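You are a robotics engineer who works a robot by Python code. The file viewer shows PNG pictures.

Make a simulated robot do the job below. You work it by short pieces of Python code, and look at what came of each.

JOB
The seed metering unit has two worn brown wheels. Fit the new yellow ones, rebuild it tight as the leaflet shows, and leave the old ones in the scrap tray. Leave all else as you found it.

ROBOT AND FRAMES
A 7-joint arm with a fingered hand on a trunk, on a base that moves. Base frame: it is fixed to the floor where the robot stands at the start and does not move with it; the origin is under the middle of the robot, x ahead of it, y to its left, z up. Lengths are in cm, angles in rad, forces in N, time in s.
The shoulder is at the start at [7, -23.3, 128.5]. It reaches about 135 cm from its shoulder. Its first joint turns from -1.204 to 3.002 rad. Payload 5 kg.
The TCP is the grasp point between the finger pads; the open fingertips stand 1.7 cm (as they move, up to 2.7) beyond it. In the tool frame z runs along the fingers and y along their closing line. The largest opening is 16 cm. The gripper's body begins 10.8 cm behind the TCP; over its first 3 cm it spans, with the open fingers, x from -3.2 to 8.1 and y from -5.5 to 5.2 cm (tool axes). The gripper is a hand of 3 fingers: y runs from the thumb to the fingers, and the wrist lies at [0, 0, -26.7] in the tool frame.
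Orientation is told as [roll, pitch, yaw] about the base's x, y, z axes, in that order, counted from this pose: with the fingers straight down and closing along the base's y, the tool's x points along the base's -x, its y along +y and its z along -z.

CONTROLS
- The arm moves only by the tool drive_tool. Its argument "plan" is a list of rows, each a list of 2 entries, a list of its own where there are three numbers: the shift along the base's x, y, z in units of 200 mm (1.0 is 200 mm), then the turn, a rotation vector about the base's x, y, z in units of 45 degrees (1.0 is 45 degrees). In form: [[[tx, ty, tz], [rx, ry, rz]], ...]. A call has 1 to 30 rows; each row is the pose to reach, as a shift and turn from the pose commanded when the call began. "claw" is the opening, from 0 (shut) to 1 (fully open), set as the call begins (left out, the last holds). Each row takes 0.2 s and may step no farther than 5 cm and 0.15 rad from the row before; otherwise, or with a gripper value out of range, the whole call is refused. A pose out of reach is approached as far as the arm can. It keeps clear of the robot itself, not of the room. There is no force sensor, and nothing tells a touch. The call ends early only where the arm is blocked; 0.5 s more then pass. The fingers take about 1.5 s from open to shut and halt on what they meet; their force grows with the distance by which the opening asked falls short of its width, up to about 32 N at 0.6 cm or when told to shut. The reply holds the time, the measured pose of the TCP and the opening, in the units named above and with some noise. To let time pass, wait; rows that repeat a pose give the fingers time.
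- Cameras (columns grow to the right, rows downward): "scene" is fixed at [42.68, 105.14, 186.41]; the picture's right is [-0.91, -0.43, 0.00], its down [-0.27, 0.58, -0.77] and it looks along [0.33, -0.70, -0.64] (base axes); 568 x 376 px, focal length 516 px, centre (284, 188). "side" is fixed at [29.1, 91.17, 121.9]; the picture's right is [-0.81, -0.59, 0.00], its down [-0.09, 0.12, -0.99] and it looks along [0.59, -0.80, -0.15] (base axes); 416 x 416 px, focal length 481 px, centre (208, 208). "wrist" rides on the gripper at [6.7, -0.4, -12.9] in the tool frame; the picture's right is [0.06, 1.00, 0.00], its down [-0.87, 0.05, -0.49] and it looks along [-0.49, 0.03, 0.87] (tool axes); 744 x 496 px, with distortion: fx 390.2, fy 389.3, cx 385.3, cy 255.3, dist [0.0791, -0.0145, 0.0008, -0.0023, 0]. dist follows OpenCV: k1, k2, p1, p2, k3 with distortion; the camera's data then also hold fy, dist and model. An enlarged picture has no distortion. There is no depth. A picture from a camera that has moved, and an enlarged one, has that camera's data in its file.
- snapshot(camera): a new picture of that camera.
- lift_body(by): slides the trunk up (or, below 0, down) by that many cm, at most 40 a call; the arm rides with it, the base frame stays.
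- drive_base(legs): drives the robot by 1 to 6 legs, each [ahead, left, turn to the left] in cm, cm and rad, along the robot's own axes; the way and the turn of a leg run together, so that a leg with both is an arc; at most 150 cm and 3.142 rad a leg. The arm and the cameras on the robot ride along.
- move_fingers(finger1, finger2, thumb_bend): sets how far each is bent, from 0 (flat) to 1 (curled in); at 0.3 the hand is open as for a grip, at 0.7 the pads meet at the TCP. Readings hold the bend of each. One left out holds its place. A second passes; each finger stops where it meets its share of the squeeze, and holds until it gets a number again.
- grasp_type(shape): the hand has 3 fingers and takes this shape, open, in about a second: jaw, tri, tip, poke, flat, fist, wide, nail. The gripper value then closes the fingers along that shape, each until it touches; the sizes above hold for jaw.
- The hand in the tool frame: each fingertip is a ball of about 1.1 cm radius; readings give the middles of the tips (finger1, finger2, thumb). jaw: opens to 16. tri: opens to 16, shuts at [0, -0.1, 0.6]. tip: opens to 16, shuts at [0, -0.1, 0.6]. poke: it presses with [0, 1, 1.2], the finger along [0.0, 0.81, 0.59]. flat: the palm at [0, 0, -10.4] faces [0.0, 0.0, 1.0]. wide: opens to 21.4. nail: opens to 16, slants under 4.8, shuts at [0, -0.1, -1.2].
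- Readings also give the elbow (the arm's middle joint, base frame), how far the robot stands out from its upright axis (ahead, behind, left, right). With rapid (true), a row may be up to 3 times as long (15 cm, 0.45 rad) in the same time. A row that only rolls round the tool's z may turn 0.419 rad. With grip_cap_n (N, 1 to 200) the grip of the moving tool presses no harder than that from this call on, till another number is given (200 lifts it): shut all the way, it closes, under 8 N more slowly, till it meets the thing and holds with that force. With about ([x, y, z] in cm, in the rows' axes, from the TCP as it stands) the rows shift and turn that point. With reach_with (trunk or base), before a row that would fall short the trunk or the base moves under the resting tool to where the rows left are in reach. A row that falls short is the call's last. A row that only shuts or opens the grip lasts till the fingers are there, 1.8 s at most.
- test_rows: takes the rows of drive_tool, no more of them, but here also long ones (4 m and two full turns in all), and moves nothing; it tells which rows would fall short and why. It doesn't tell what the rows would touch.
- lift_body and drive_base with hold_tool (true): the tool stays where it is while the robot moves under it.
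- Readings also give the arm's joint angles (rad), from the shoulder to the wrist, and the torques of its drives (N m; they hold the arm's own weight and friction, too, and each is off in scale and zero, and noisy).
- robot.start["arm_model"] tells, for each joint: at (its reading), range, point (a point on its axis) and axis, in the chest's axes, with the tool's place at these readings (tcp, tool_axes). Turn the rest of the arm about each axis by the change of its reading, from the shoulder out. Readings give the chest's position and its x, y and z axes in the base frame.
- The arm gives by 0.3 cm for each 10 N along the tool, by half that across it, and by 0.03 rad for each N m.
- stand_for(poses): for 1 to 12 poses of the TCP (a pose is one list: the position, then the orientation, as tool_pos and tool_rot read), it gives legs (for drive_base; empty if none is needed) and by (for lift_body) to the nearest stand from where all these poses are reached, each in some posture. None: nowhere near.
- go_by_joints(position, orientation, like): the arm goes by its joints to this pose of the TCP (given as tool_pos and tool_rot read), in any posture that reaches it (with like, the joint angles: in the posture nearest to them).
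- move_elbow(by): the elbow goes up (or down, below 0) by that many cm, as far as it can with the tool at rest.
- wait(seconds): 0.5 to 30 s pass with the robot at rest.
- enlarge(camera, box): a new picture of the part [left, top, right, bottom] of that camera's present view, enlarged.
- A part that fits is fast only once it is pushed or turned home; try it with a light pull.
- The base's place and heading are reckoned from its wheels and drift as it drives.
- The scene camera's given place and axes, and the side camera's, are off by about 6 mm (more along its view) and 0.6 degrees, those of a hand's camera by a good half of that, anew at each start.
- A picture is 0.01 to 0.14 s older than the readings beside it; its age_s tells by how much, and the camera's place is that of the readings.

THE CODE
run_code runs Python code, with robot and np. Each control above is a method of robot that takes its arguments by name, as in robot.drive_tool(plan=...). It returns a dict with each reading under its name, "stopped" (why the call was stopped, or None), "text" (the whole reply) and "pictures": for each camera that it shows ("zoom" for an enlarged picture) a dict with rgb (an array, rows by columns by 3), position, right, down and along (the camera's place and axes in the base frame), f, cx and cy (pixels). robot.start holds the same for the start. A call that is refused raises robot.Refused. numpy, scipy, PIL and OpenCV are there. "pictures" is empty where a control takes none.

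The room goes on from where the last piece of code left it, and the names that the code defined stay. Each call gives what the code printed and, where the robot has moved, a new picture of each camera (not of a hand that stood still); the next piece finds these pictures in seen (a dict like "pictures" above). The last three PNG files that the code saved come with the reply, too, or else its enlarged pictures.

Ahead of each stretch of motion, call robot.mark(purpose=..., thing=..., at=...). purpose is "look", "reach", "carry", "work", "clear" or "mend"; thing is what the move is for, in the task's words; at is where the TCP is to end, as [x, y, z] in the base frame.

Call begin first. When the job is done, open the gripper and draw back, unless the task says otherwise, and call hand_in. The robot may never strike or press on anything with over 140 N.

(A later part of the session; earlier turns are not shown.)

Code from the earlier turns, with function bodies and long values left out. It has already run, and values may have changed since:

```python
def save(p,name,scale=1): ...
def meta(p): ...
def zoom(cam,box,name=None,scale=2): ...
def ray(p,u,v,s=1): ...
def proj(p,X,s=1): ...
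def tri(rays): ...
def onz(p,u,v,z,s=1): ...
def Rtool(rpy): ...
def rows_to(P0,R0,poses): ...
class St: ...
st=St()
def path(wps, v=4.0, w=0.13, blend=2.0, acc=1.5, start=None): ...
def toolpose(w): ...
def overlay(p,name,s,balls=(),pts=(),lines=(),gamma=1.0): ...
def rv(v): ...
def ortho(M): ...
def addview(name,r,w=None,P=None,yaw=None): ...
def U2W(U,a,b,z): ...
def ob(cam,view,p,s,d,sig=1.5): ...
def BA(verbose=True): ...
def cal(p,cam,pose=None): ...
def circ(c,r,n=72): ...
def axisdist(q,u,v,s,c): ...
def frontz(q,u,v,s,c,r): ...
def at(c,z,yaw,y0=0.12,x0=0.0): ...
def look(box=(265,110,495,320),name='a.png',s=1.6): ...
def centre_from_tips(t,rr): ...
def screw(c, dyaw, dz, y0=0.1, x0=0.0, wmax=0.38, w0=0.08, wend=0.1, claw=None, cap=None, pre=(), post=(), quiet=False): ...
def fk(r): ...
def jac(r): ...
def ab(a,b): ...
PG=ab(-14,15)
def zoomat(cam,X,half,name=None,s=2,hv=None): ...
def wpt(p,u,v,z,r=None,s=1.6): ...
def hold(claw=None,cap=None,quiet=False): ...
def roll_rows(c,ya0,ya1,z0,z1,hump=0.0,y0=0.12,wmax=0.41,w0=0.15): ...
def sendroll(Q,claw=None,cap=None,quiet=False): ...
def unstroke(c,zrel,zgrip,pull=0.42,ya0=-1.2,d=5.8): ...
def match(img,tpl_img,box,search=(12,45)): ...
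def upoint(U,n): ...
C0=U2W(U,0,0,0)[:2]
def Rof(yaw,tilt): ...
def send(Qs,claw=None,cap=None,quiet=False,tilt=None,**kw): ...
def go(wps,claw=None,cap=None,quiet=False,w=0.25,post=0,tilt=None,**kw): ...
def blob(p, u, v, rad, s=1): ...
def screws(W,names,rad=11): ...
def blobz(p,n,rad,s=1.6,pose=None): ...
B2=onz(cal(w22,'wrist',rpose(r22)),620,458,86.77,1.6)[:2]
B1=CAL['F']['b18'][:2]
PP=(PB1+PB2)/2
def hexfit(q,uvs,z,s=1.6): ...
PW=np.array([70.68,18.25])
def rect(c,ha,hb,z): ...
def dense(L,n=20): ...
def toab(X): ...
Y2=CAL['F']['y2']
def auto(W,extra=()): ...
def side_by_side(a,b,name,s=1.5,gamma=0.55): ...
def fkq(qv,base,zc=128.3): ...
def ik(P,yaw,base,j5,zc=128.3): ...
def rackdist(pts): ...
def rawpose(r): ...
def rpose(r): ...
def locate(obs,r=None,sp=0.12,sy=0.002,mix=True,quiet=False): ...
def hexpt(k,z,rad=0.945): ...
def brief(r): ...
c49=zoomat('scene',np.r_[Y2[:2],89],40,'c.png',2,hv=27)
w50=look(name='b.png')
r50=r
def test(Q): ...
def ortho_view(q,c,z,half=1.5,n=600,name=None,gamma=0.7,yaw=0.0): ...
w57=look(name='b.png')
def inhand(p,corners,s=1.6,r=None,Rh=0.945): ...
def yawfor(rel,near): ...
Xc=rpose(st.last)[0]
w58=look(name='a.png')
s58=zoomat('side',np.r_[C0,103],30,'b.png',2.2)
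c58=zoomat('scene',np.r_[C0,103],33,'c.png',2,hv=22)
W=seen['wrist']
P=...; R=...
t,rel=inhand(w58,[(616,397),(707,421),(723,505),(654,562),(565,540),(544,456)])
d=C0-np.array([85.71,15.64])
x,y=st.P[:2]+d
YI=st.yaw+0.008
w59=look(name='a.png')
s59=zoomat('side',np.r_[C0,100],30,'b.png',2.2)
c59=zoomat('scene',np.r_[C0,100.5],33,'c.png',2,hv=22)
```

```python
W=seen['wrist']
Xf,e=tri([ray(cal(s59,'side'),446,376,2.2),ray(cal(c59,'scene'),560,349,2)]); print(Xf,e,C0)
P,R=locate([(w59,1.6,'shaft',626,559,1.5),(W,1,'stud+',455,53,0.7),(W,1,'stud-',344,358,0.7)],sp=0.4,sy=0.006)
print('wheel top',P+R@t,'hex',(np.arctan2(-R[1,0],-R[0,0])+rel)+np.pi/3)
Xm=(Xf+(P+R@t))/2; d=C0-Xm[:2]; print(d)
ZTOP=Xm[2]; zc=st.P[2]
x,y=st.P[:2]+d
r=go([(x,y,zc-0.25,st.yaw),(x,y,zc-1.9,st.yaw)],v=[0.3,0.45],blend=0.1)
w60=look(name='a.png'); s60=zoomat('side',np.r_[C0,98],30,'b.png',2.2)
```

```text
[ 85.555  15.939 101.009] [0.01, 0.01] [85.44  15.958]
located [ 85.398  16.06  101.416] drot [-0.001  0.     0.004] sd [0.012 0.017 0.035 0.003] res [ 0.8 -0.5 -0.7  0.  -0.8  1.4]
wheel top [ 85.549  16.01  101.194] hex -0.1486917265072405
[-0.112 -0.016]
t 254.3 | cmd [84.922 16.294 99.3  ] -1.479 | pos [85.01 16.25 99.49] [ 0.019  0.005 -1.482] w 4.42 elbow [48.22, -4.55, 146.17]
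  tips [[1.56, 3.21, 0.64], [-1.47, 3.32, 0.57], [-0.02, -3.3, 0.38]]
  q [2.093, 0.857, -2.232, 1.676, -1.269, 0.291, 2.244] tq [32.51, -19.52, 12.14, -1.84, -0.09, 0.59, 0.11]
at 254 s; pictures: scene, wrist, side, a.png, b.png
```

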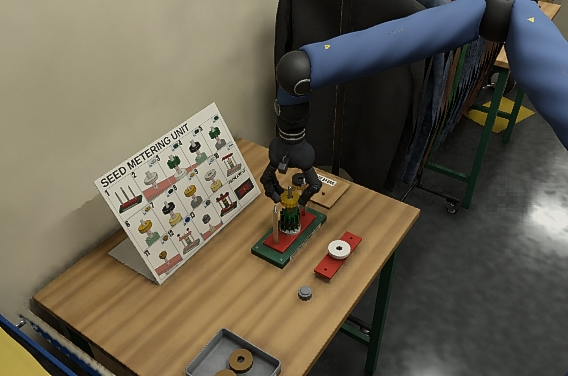

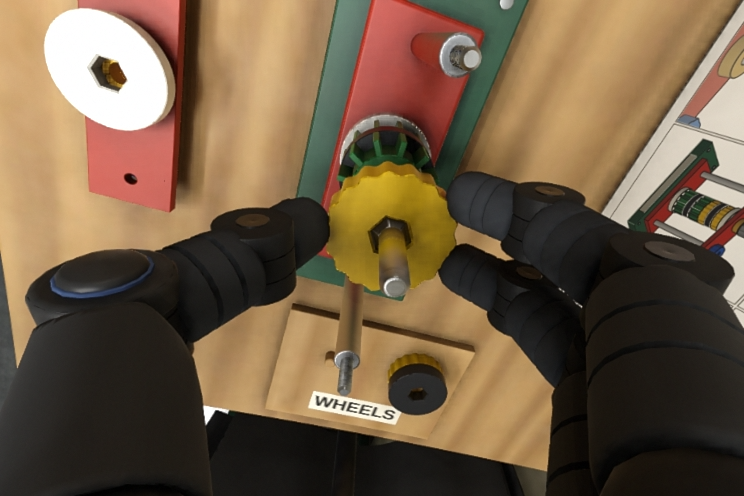

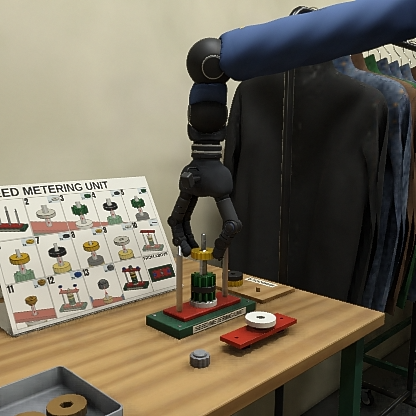

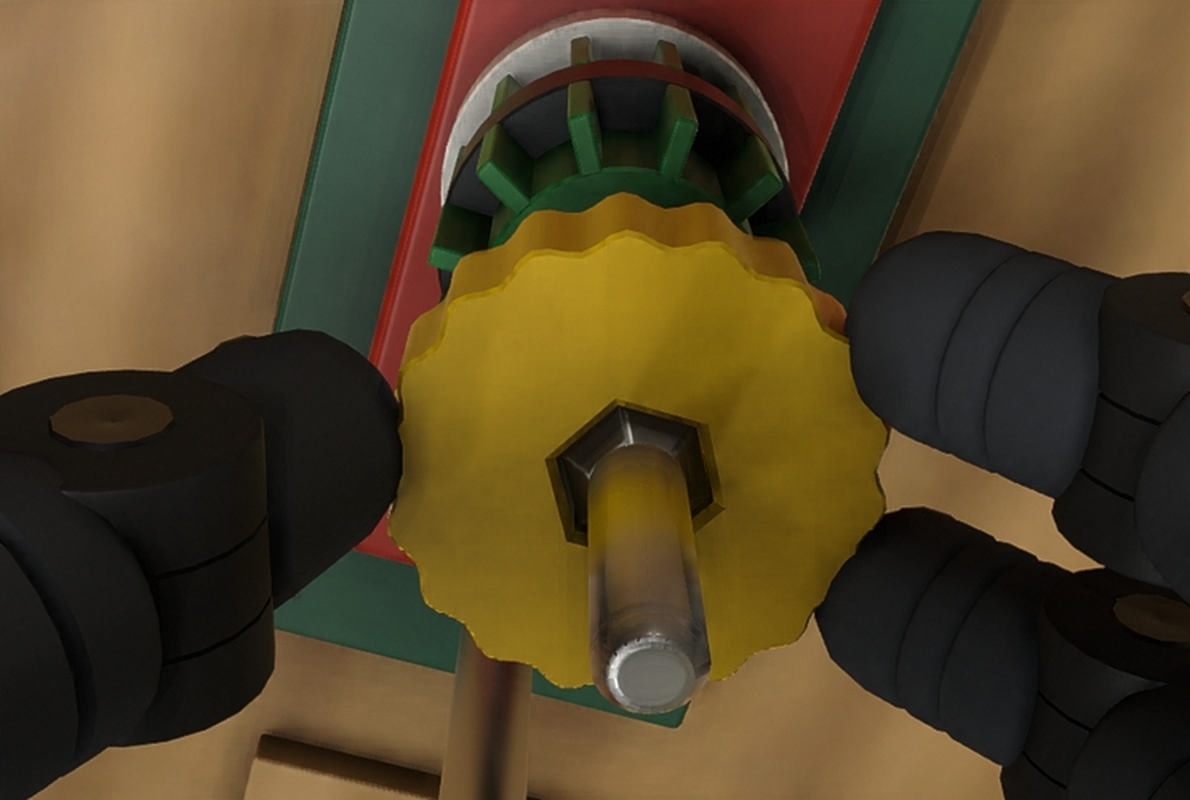

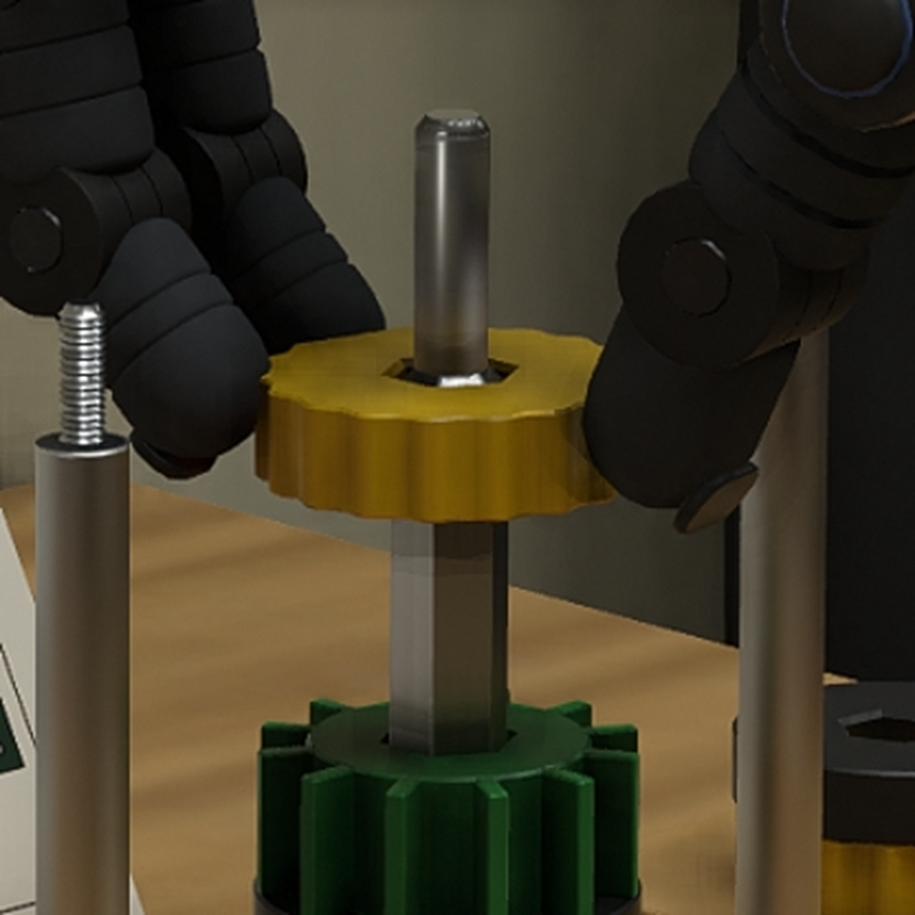

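```python
def sideforce(r=None,t0=(-0.07,-0.45)):
    r=r or st.last; J=jac(r); tq=np.array(r['joint torques'])[4:6]-np.array(t0)
    return np.linalg.solve(J[:2,4:6].T,tq)
F=sideforce(); print('side force',F)
d=-F*0.02; x,y=st.P[:2]+d; zc=st.P[2]
r=go([(x,y,zc-0.6,st.yaw),(x,y,zc-3.75,st.yaw)],v=[0.6,0.8],blend=0.2); print(sideforce())
w61=look(name='a.png'); s61=zoomat('side',np.r_[C0,96],30,'b.png',2.2)
```

```text
side force [-2.755  2.76 ]
t 255.8 | cmd [84.977 16.239 95.55 ] -1.479 | pos [85.02 16.16 95.94] [ 0.019  0.005 -1.482] w 4.43 elbow [48.65, -4.35, 144.57]
  tips [[1.56, 3.21, 0.64], [-1.47, 3.32, 0.57], [-0.02, -3.3, 0.38]]
  q [2.049, 0.86, -2.243, 1.676, -1.225, 0.258, 2.251] tq [30.61, -17.49, 9.95, -0.89, -0.47, 0.26, 0.17]
[-2.676  1.105]
at 256 s; pictures: scene, wrist, side, a.png, b.png
```

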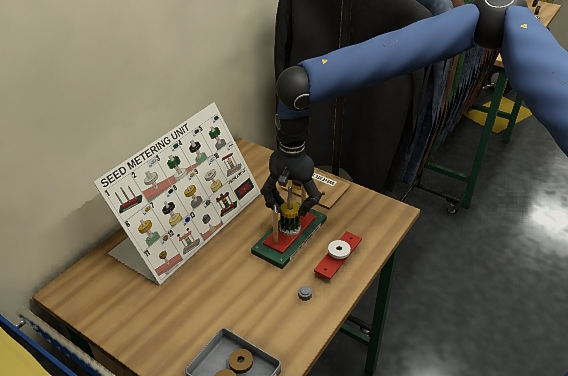

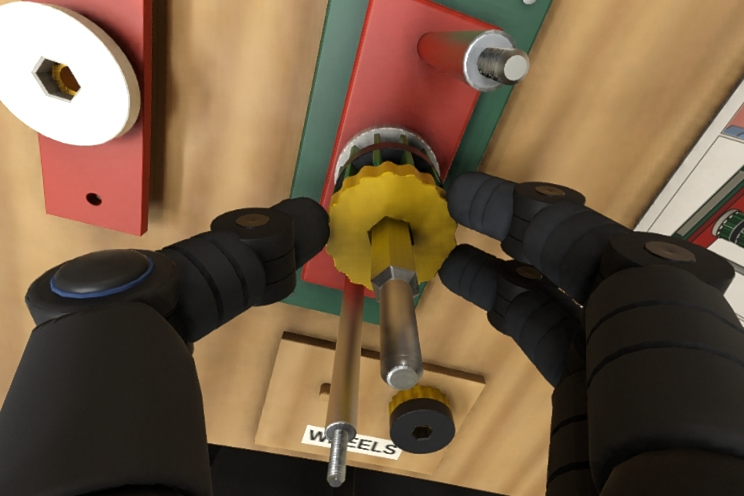

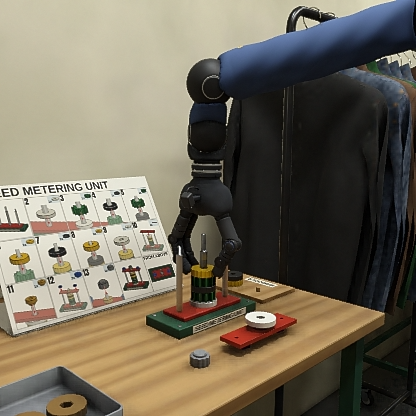

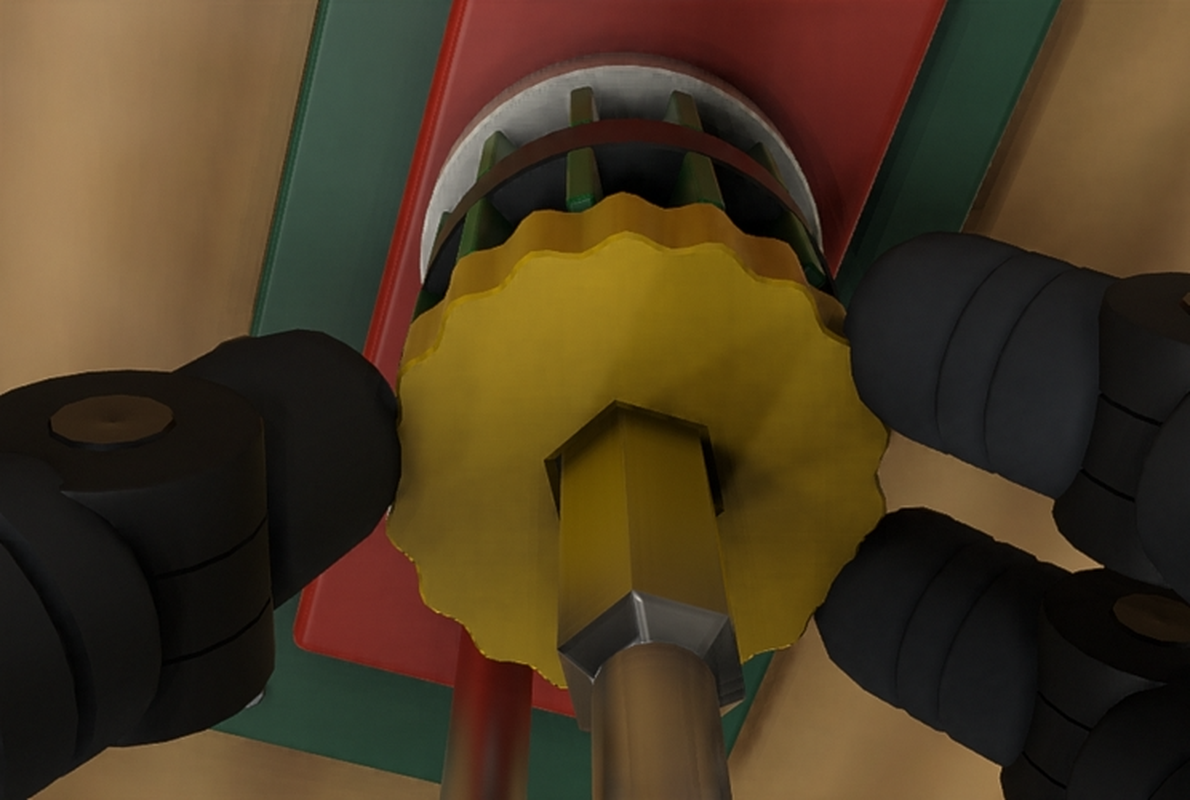

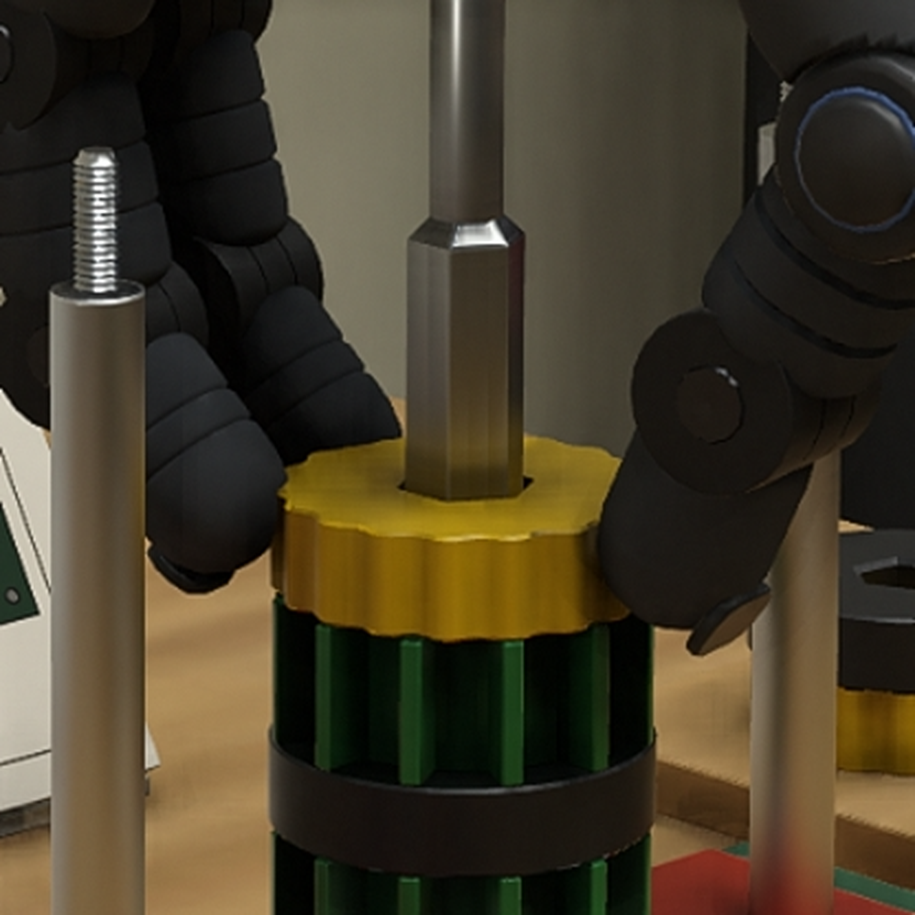

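```python
print('seat',frontz(cal(s61,'side'),463,540,2.2,C0,2.58),frontz(cal(s61,'side'),463,640,2.2,C0,2.58))
q50=cal(w50,'wrist',rpose(r50)); hb,e=hexfit(q50,[(566,424),(663,424),(711,499),(666,573),(567,575),(517,500)],88.75); print(hb,e)
qc=cal(c49,'scene'); print('board corners',[toab(onz(qc,u,v,86.17,2)) for u,v in[(289,492),(600,204)]])
YB=-1.6; print('insert yaw would be',yawfor((hb[2]-YB)%(np.pi/3),-1.7))
robot.mark(purpose='clear',thing='first yellow wheel',at=[float(C0[0]),float(C0[1]),107])
r=hold(claw=0.4,quiet=True)
robot.mark(purpose='reach',thing='black spacer',at=[float(Y2[0]),float(Y2[1]),88.85])
OY=np.array([85.02,16.16])+[0.13,-0.05]-C0   # reading minus truth in this wrist attitude
print(OY)
st.P[:2]=C0-[0.13,-0.05]
r=go([(st.P[0],st.P[1],108,st.yaw),at(ab(6,-13),107,YB),at(Y2,97,YB,0.05),at(Y2,91.0,YB,0.05)],v=[2.8,4,3.5,2],blend=[2.5,5,3])
w62=look((245,60,525,320),name='b.png')
```

```text
seat 95.62 94.29
[91.42  -4.021  0.252  0.959] 0.031593204917044204
board corners [array([ 13.402, -15.034]), array([ 13.348, -27.284])]
insert yaw would be -2.006514009882938
[-0.29   0.152]
t 260.6 | cmd [91.275 -3.996 91.   ] -1.6 | pos [90.88 -3.73 91.04] [ 0.013  0.006 -1.598] w 6.34 elbow [48.93, -6.05, 139.03]
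  tips [[1.44, 4.23, 0.58], [-1.46, 4.18, 0.6], [0.05, -4.33, 0.52]]
  q [1.927, 0.902, -2.272, 1.25, -1.222, 0.33, 1.941] tq [34.61, -16.78, 9.89, -2.97, 0.0, -0.43, 0.17]
at 261 s; pictures: scene, wrist, side, b.png
```

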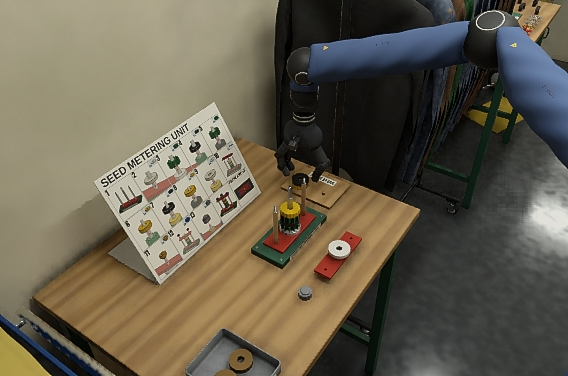

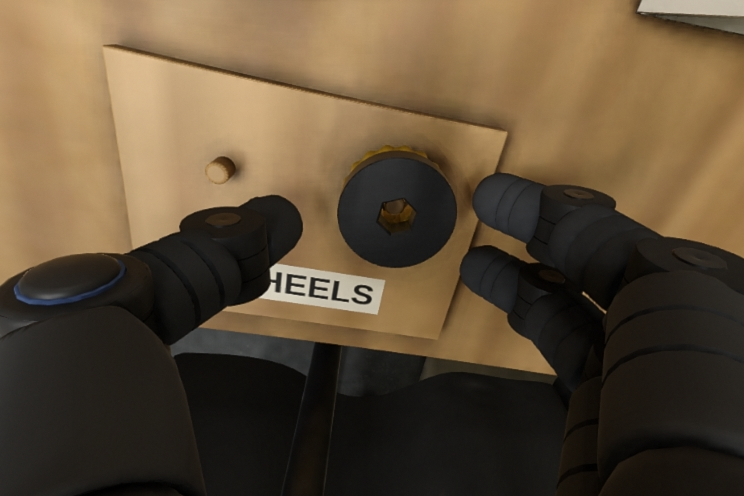

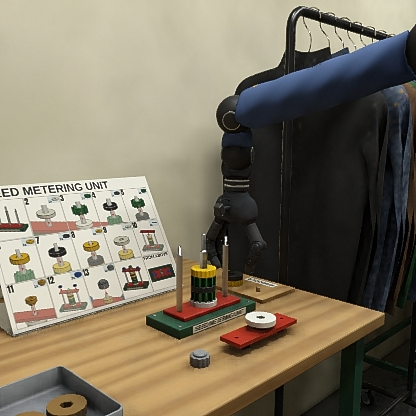

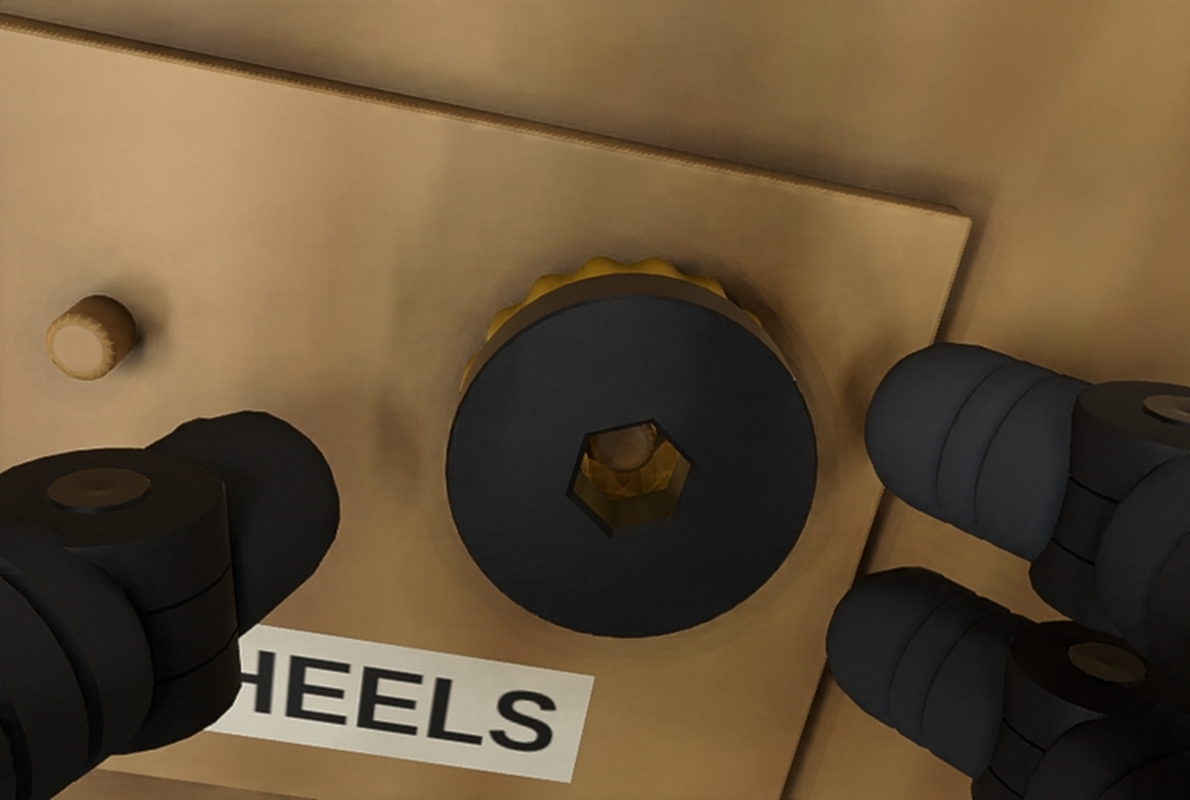

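```python
pose=rpose(st.last)
h,e=hexfit(cal(w62,'wrist',pose),[(586,434),(654,418),(699,463),(677,524),(611,540),(565,495)],88.75); print(h,e)
BK=np.array([91.36,-4.02])
st.P[:2]=pose[0][:2]+(BK-h[:2]); print(st.P)
r=go([at(BK,90.2,-1.4,0.05),at(BK,88.83,-1.3,0.05)],v=[1.0,0.7],blend=0.4,post=1)
w63=look(name='a.png')
```

```text
[91.365 -3.871  0.271  0.944] 0.025284714644945083
[90.876 -3.883 91.   ]
t 262.1 | cmd [91.312 -4.033 88.83 ] -1.3 | pos [91.23 -3.98 88.91] [ 0.011  0.008 -1.301] w 6.34 elbow [49.81, -5.99, 137.71]
  tips [[1.44, 4.23, 0.58], [-1.46, 4.18, 0.6], [0.05, -4.33, 0.52]]
  q [1.876, 0.894, -2.246, 1.215, -1.21, 0.328, 1.628] tq [35.84, -15.01, 10.85, -2.51, 0.04, -0.49, 0.1]
at 262 s; pictures: scene, wrist, side, a.png
```

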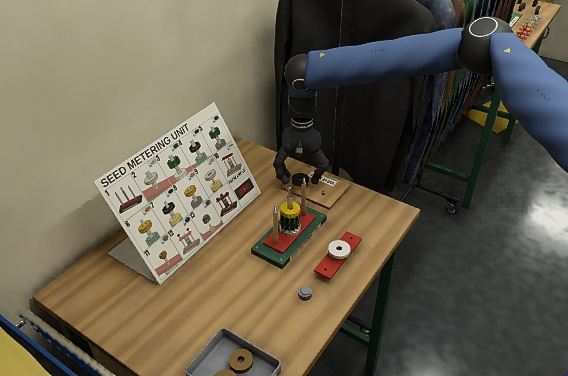

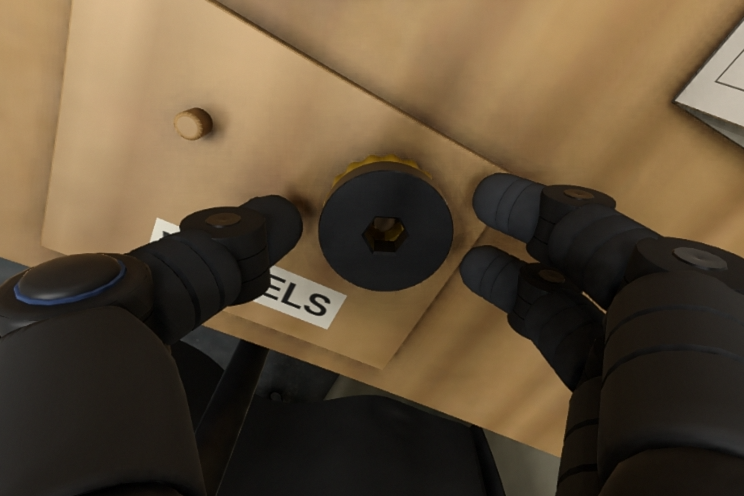

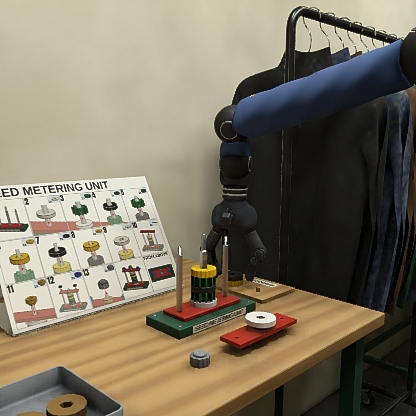

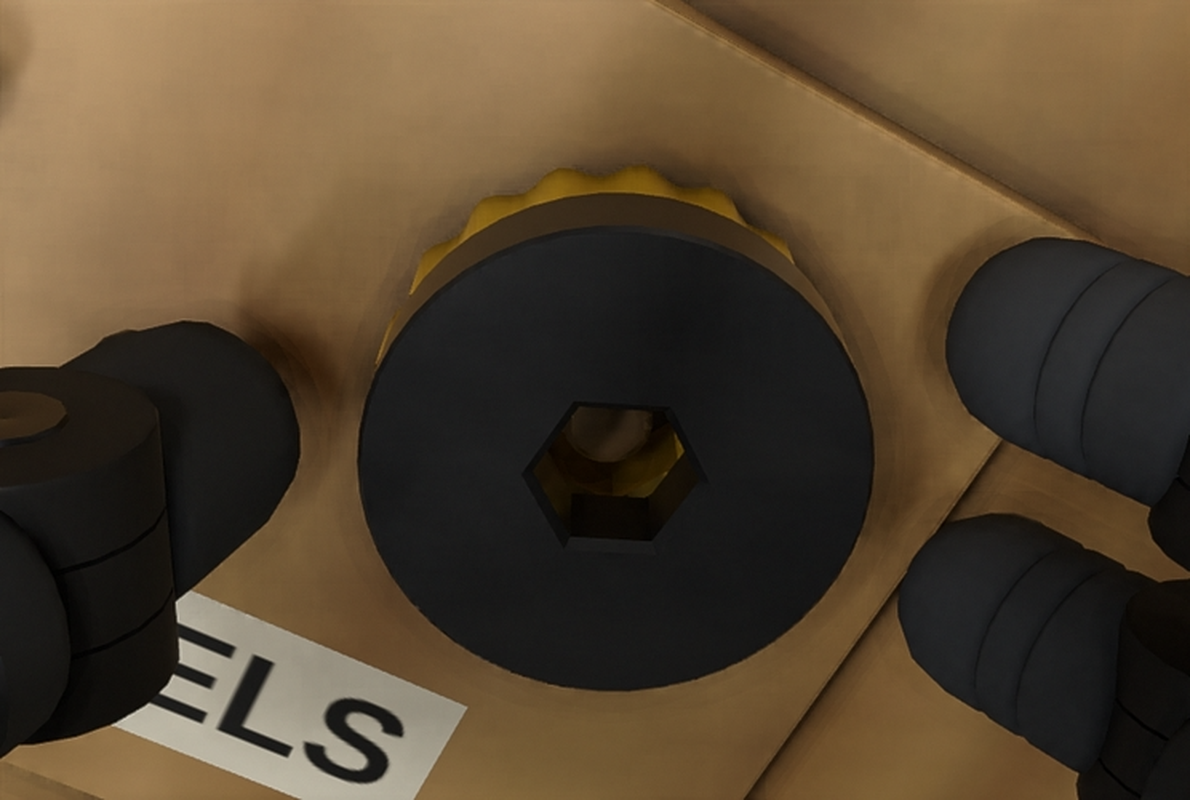

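```python
import inspect
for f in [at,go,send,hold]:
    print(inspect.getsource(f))
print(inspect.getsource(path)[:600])
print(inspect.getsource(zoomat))
p=look(name='a.png')
zoomat('side',[91.3,-4,88.5],30,'b.png',2)
print(Y2,BK,PW,PP,B1,B2,PG)
print(st.last['fingertips'], st.last['tool_pos'], st.last['joint torques'])
```

```text
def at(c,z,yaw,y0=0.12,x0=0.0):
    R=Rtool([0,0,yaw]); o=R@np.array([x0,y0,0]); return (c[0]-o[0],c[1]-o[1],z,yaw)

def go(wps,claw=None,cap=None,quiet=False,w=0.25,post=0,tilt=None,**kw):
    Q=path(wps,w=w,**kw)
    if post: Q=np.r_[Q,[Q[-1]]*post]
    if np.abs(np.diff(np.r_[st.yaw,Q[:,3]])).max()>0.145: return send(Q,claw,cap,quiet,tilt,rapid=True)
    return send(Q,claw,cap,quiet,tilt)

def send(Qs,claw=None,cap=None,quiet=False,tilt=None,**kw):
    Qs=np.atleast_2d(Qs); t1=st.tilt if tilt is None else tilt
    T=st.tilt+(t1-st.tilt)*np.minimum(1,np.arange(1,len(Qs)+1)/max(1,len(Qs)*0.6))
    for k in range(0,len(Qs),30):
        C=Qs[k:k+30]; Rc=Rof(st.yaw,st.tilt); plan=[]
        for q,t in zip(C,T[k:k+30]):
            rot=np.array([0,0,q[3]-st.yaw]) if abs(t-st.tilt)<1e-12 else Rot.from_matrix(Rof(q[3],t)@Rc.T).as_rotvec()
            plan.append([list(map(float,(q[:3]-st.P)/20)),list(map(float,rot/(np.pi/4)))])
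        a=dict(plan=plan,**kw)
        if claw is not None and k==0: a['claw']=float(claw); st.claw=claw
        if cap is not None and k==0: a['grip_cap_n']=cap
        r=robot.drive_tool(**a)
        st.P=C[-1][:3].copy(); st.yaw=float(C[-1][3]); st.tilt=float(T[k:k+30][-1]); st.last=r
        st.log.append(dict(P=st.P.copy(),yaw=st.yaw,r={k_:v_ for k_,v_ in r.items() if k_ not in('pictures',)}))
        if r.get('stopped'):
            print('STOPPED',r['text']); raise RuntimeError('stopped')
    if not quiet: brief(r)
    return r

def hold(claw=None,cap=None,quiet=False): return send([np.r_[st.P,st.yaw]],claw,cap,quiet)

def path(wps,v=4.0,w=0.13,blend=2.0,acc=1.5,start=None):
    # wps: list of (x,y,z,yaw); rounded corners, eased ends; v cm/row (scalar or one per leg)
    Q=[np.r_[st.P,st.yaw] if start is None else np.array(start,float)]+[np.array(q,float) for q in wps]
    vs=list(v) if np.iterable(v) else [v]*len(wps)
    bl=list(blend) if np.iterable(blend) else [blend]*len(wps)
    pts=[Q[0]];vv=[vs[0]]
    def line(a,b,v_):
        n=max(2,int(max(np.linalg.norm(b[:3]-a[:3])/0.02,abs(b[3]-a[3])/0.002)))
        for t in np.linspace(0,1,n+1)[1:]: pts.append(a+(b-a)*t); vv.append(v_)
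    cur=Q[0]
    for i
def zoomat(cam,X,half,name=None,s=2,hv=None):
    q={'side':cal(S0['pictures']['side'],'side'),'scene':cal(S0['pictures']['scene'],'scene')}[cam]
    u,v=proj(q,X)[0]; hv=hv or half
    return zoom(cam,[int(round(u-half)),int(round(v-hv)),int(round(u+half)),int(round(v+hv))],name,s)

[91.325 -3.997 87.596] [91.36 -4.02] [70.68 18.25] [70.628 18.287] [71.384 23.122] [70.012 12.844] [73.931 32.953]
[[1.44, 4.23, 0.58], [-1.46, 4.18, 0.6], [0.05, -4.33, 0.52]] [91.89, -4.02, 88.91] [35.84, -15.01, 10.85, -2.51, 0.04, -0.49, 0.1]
at 262 s; pictures: a.png, b.png
```

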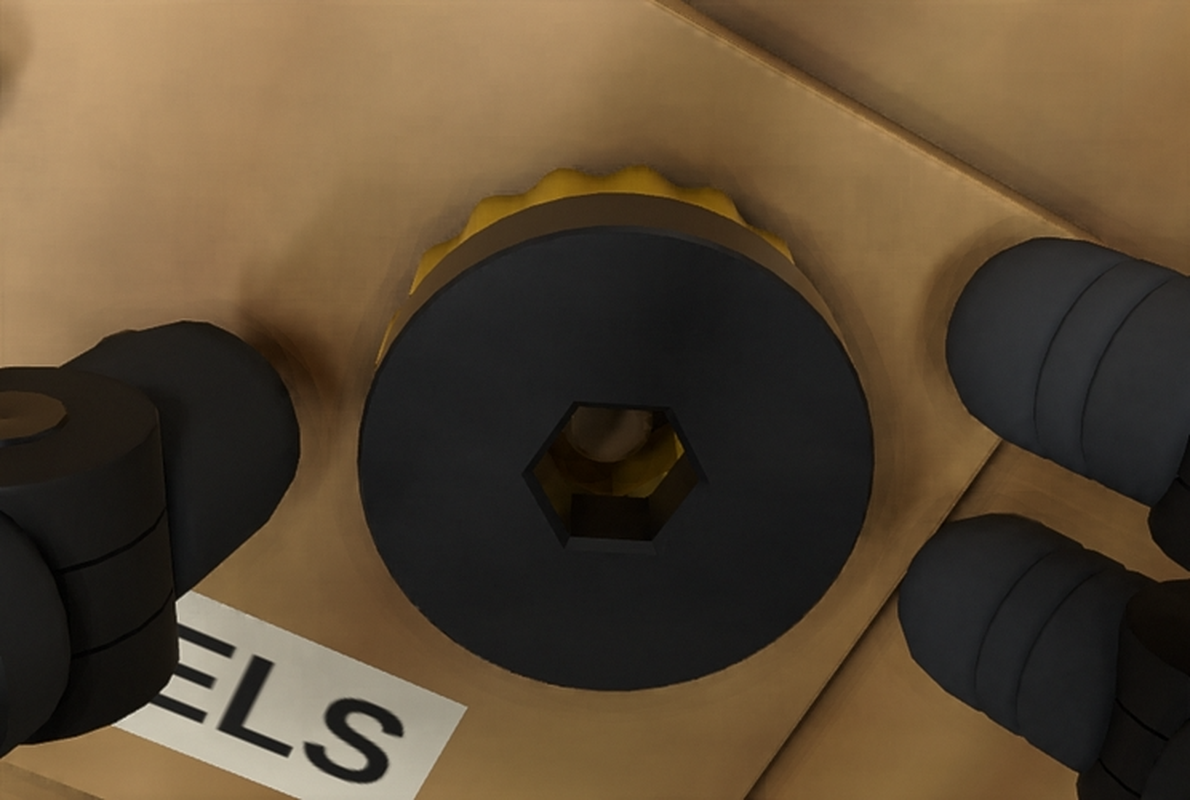

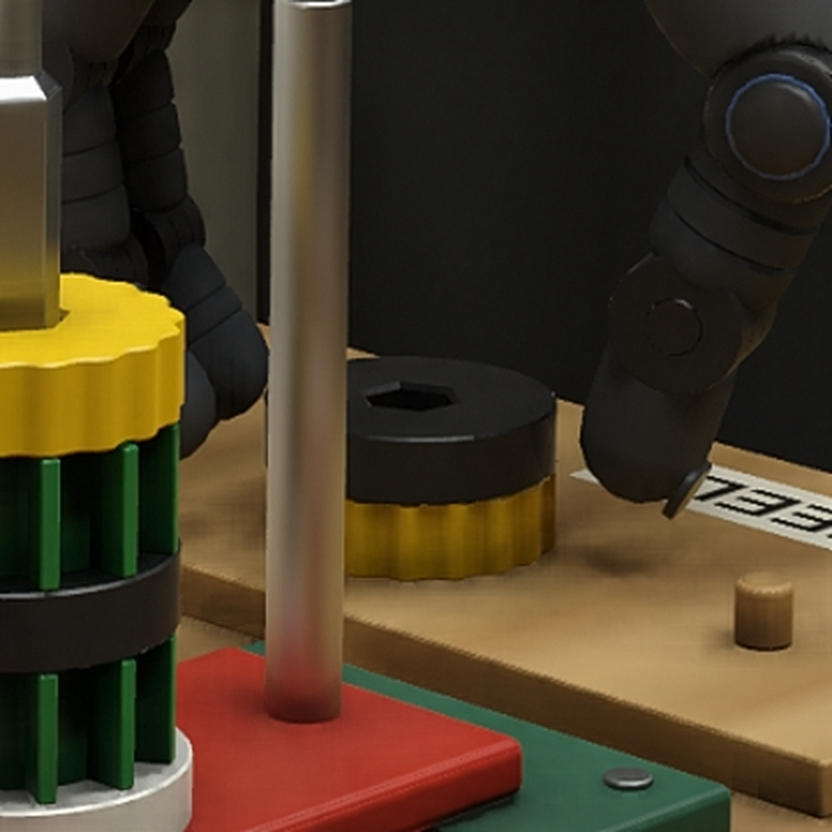

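```python
r=hold(claw=0.0,cap=12); print(r['fingertips'], centre_from_tips(r['fingertips'],3.7))
robot.mark(purpose='carry',thing='black spacer',at=[85.44,15.96,96.9])
p=look(name='a.png')
zoomat('side',[91.3,-4,88.5],30,'b.png',2)
for e in st.log[-16:]:
    print(np.round(e['P'],2),round(e['yaw'],3),np.round(rpose(e['r'])[0],2),e['r']['time'],e['r']['joint torques'][4:])
```

```text
t 263.4 | cmd [91.312 -4.033 88.83 ] -1.3 | pos [91.23 -3.97 88.94] [ 0.011  0.008 -1.301] w 4.47 elbow [49.81, -5.99, 137.71]
  tips [[1.43, 3.31, 0.66], [-1.58, 3.38, 0.62], [-0.05, -3.33, 0.53]]
  q [1.876, 0.894, -2.246, 1.215, -1.21, 0.326, 1.628] tq [34.75, -15.81, 10.74, -3.26, 0.07, -0.44, 0.18]
[[1.43, 3.31, 0.66], [-1.58, 3.38, 0.62], [-0.05, -3.33, 0.53]] [-0.149  0.177  3.508]
[78.55 55.17 92.  ] 1.42 [78.61 55.29 91.98] 236.9 [0.04, -0.38, 0.3]
[78.56 55.26 87.38] 1.42 [78.77 55.19 87.3 ] 238.0 [-0.01, -0.44, 0.17]
[78.56 55.26 87.38] 1.42 [78.77 55.19 87.26] 239.1 [-0.09, -0.36, 0.0]
[82.04 -5.86 91.  ] -1.73 [81.67 -5.73 90.96] 244.2 [0.04, -0.42, 0.09]
[81.99 -5.84 87.9 ] -1.95 [82.25 -5.68 87.82] 245.5 [-0.05, -0.44, 0.06]
[81.72 -5.84 87.9 ] -1.95 [82.07 -5.66 87.76] 246.1 [-0.23, -0.47, 0.18]
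[81.72 -5.84 87.9 ] -1.95 [81.95 -5.76 87.81] 247.4 [0.06, -0.9, 0.2]
[81.72 -5.84 90.2 ] -1.95 [81.9  -5.78 90.17] 248.6 [-0.11, -0.39, 0.06]
[ 85.3   15.99 105.1 ] -1.487 [ 85.33  15.96 104.97] 251.7 [-0.02, -0.55, 0.15]
[ 85.03  16.31 101.2 ] -1.479 [ 85.16  16.18 101.33] 253.0 [-0.01, -0.52, 0.22]
[84.92 16.29 99.3 ] -1.479 [85.01 16.25 99.49] 254.3 [-0.09, 0.59, 0.11]
[84.98 16.24 95.55] -1.479 [85.02 16.16 95.94] 255.8 [-0.47, 0.26, 0.17]
[84.98 16.24 95.55] -1.479 [84.96 16.15 95.61] 256.9 [-0.01, -0.29, 0.12]
[91.27 -4.   91.  ] -1.6 [90.88 -3.73 91.04] 260.6 [0.0, -0.43, 0.17]
[91.31 -4.03 88.83] -1.3 [91.23 -3.98 88.91] 262.1 [0.04, -0.49, 0.1]
[91.31 -4.03 88.83] -1.3 [91.23 -3.97 88.94] 263.4 [0.07, -0.44, 0.18]
at 263 s; pictures: scene, wrist, side, a.png, b.png
```

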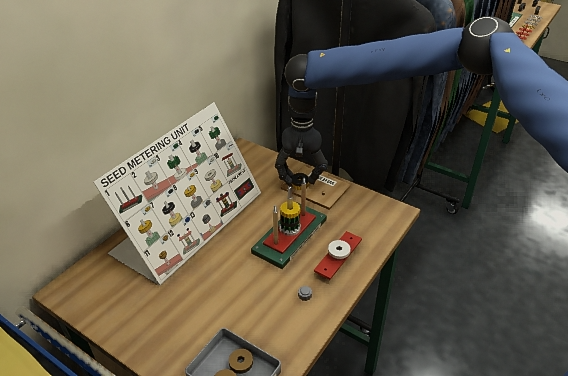

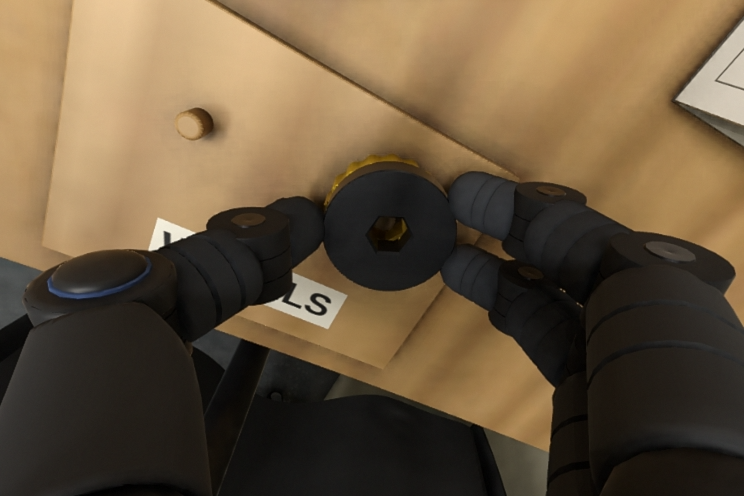

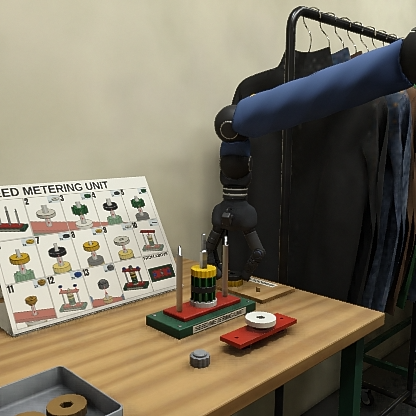

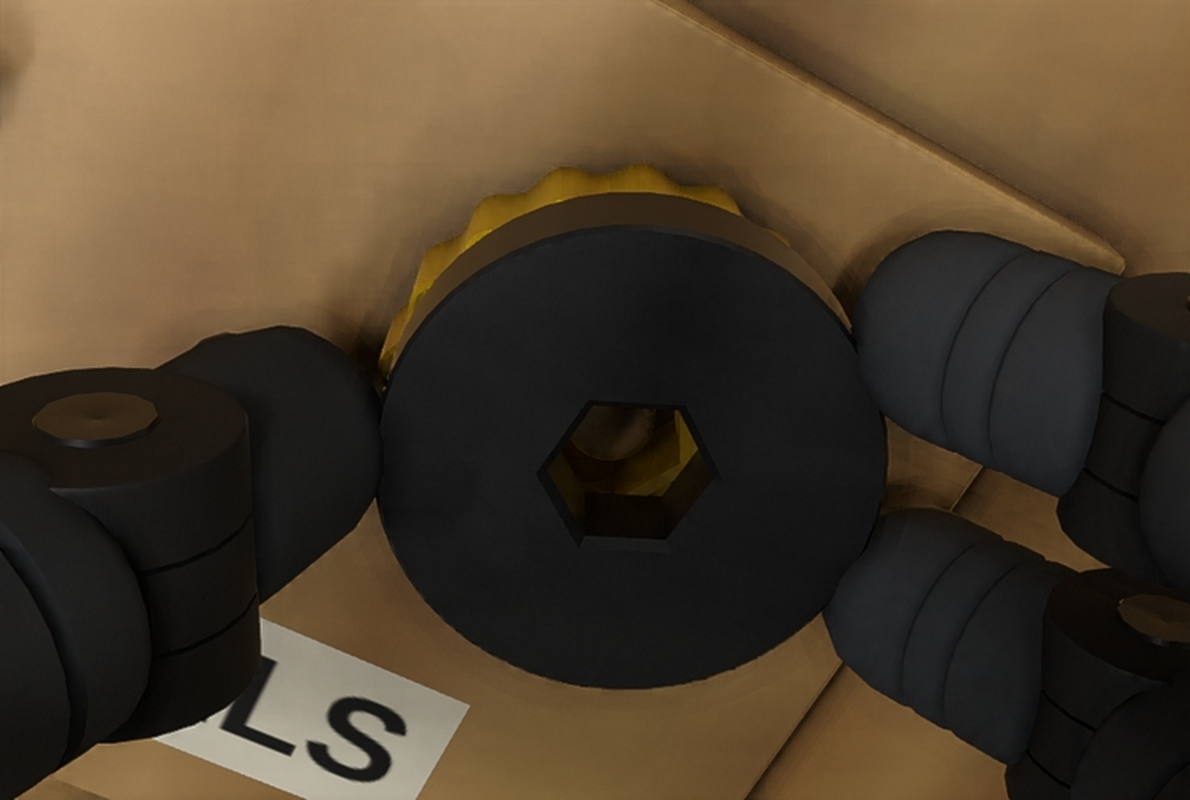

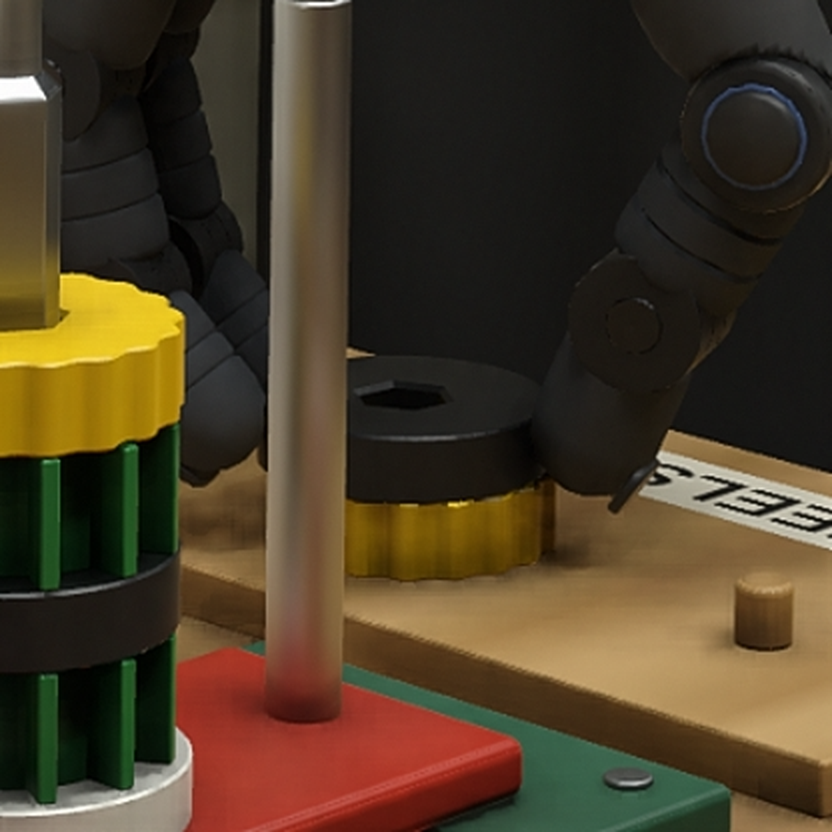

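```python
t,rel=inhand(p,[(588,401),(687,404),(721,480),(671,553),(580,547),(536,473)])
ya=yawfor(rel,-1.6); print('yaw',ya)
TBK,RELBK=t,rel
x,y,_,_=at(C0,105.1,ya,y0=t[1],x0=t[0]); print(x,y)
wps=[(st.P[0],st.P[1],93,st.yaw),(st.P[0]-0.5,st.P[1]+1,106.5,ya),(x,y,106.5,ya),(x-0.05,y+0.05,105.1,ya)]
Q=path(wps,v=[2.5,4,4,1.5],blend=[2,4,1.2,0],w=0.14)
print(np.round(Q,2)); test(Q)
```

```text
top centre in tool [-0.084  0.102  0.344] hex-yaw 0.528122217930241 err 0.039
yaw -1.7303197691268386
85.35270634805704 16.05771835850479
[[ 91.31  -4.03  89.79  -1.3 ]
 [ 91.31  -4.02  92.12  -1.31]
 [ 91.22  -3.84  95.55  -1.38]
 [ 91.07  -3.56  99.46  -1.51]
 [ 90.91  -3.22 103.35  -1.63]
 [ 90.22  -0.96 106.23  -1.72]
 [ 89.15   2.78 106.5   -1.73]
 [ 88.07   6.55 106.5   -1.73]
 [ 87.    10.31 106.5   -1.73]
 [ 85.98  13.86 106.5   -1.73]
 [ 85.35  16.03 106.05  -1.73]
 [ 85.3   16.11 105.1   -1.73]]
every row is in reach
at 263 s; pictures: scene, wrist, side
```

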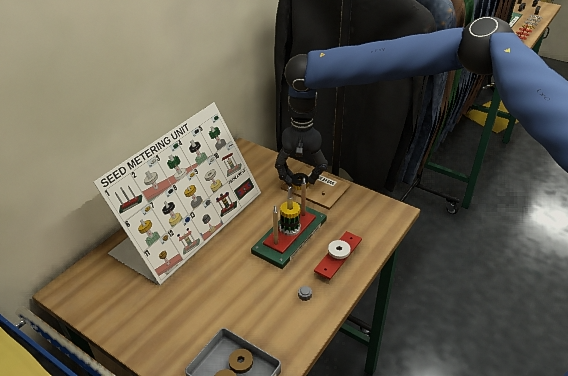

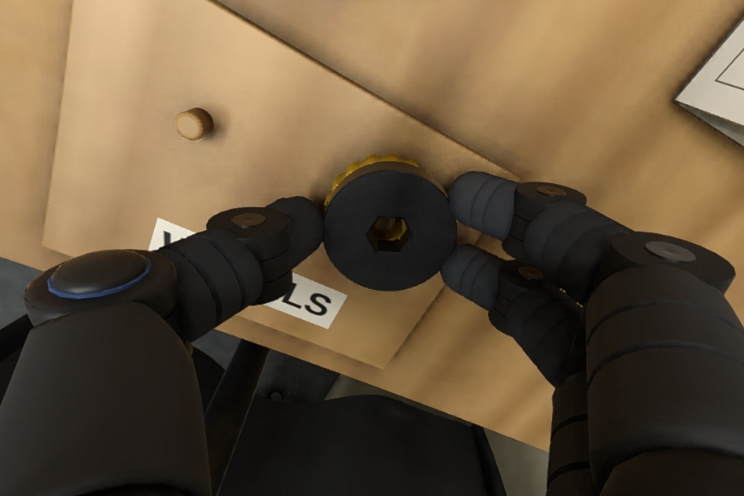

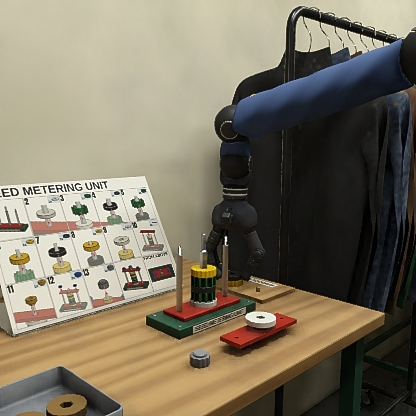

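```python
x,y=85.10,16.20
wps=[(st.P[0],st.P[1],93,st.yaw),(st.P[0]-0.5,st.P[1]+1,106.5,ya),(x,y,106.5,ya),(x,y,105.1,ya)]
r=go(wps,v=[2.5,4,4,1.5],blend=[2,4,1.2,0],w=0.14)
p=look(name='a.png')
ps_=zoomat('side',[85.44,15.96,102.5],22,'b.png',2)
pc_=zoomat('scene',[85.44,15.96,103],20,'c.png',2)
```

```text
t 266.5 | cmd [ 85.1  16.2 105.1] -1.73 | pos [ 85.46  16.48 105.19] [ 0.011  0.005 -1.729] w 4.36 elbow [47.55, -3.76, 147.95]
  tips [[1.56, 3.23, 0.62], [-1.52, 3.3, 0.57], [-0.05, -3.33, 0.53]]
  q [2.14, 0.845, -2.19, 1.649, -1.356, 0.339, 2.466] tq [32.53, -20.3, 12.82, -4.07, 0.02, -0.3, 0.07]
at 266 s; pictures: scene, wrist, side, a.png, b.png, c.png
```

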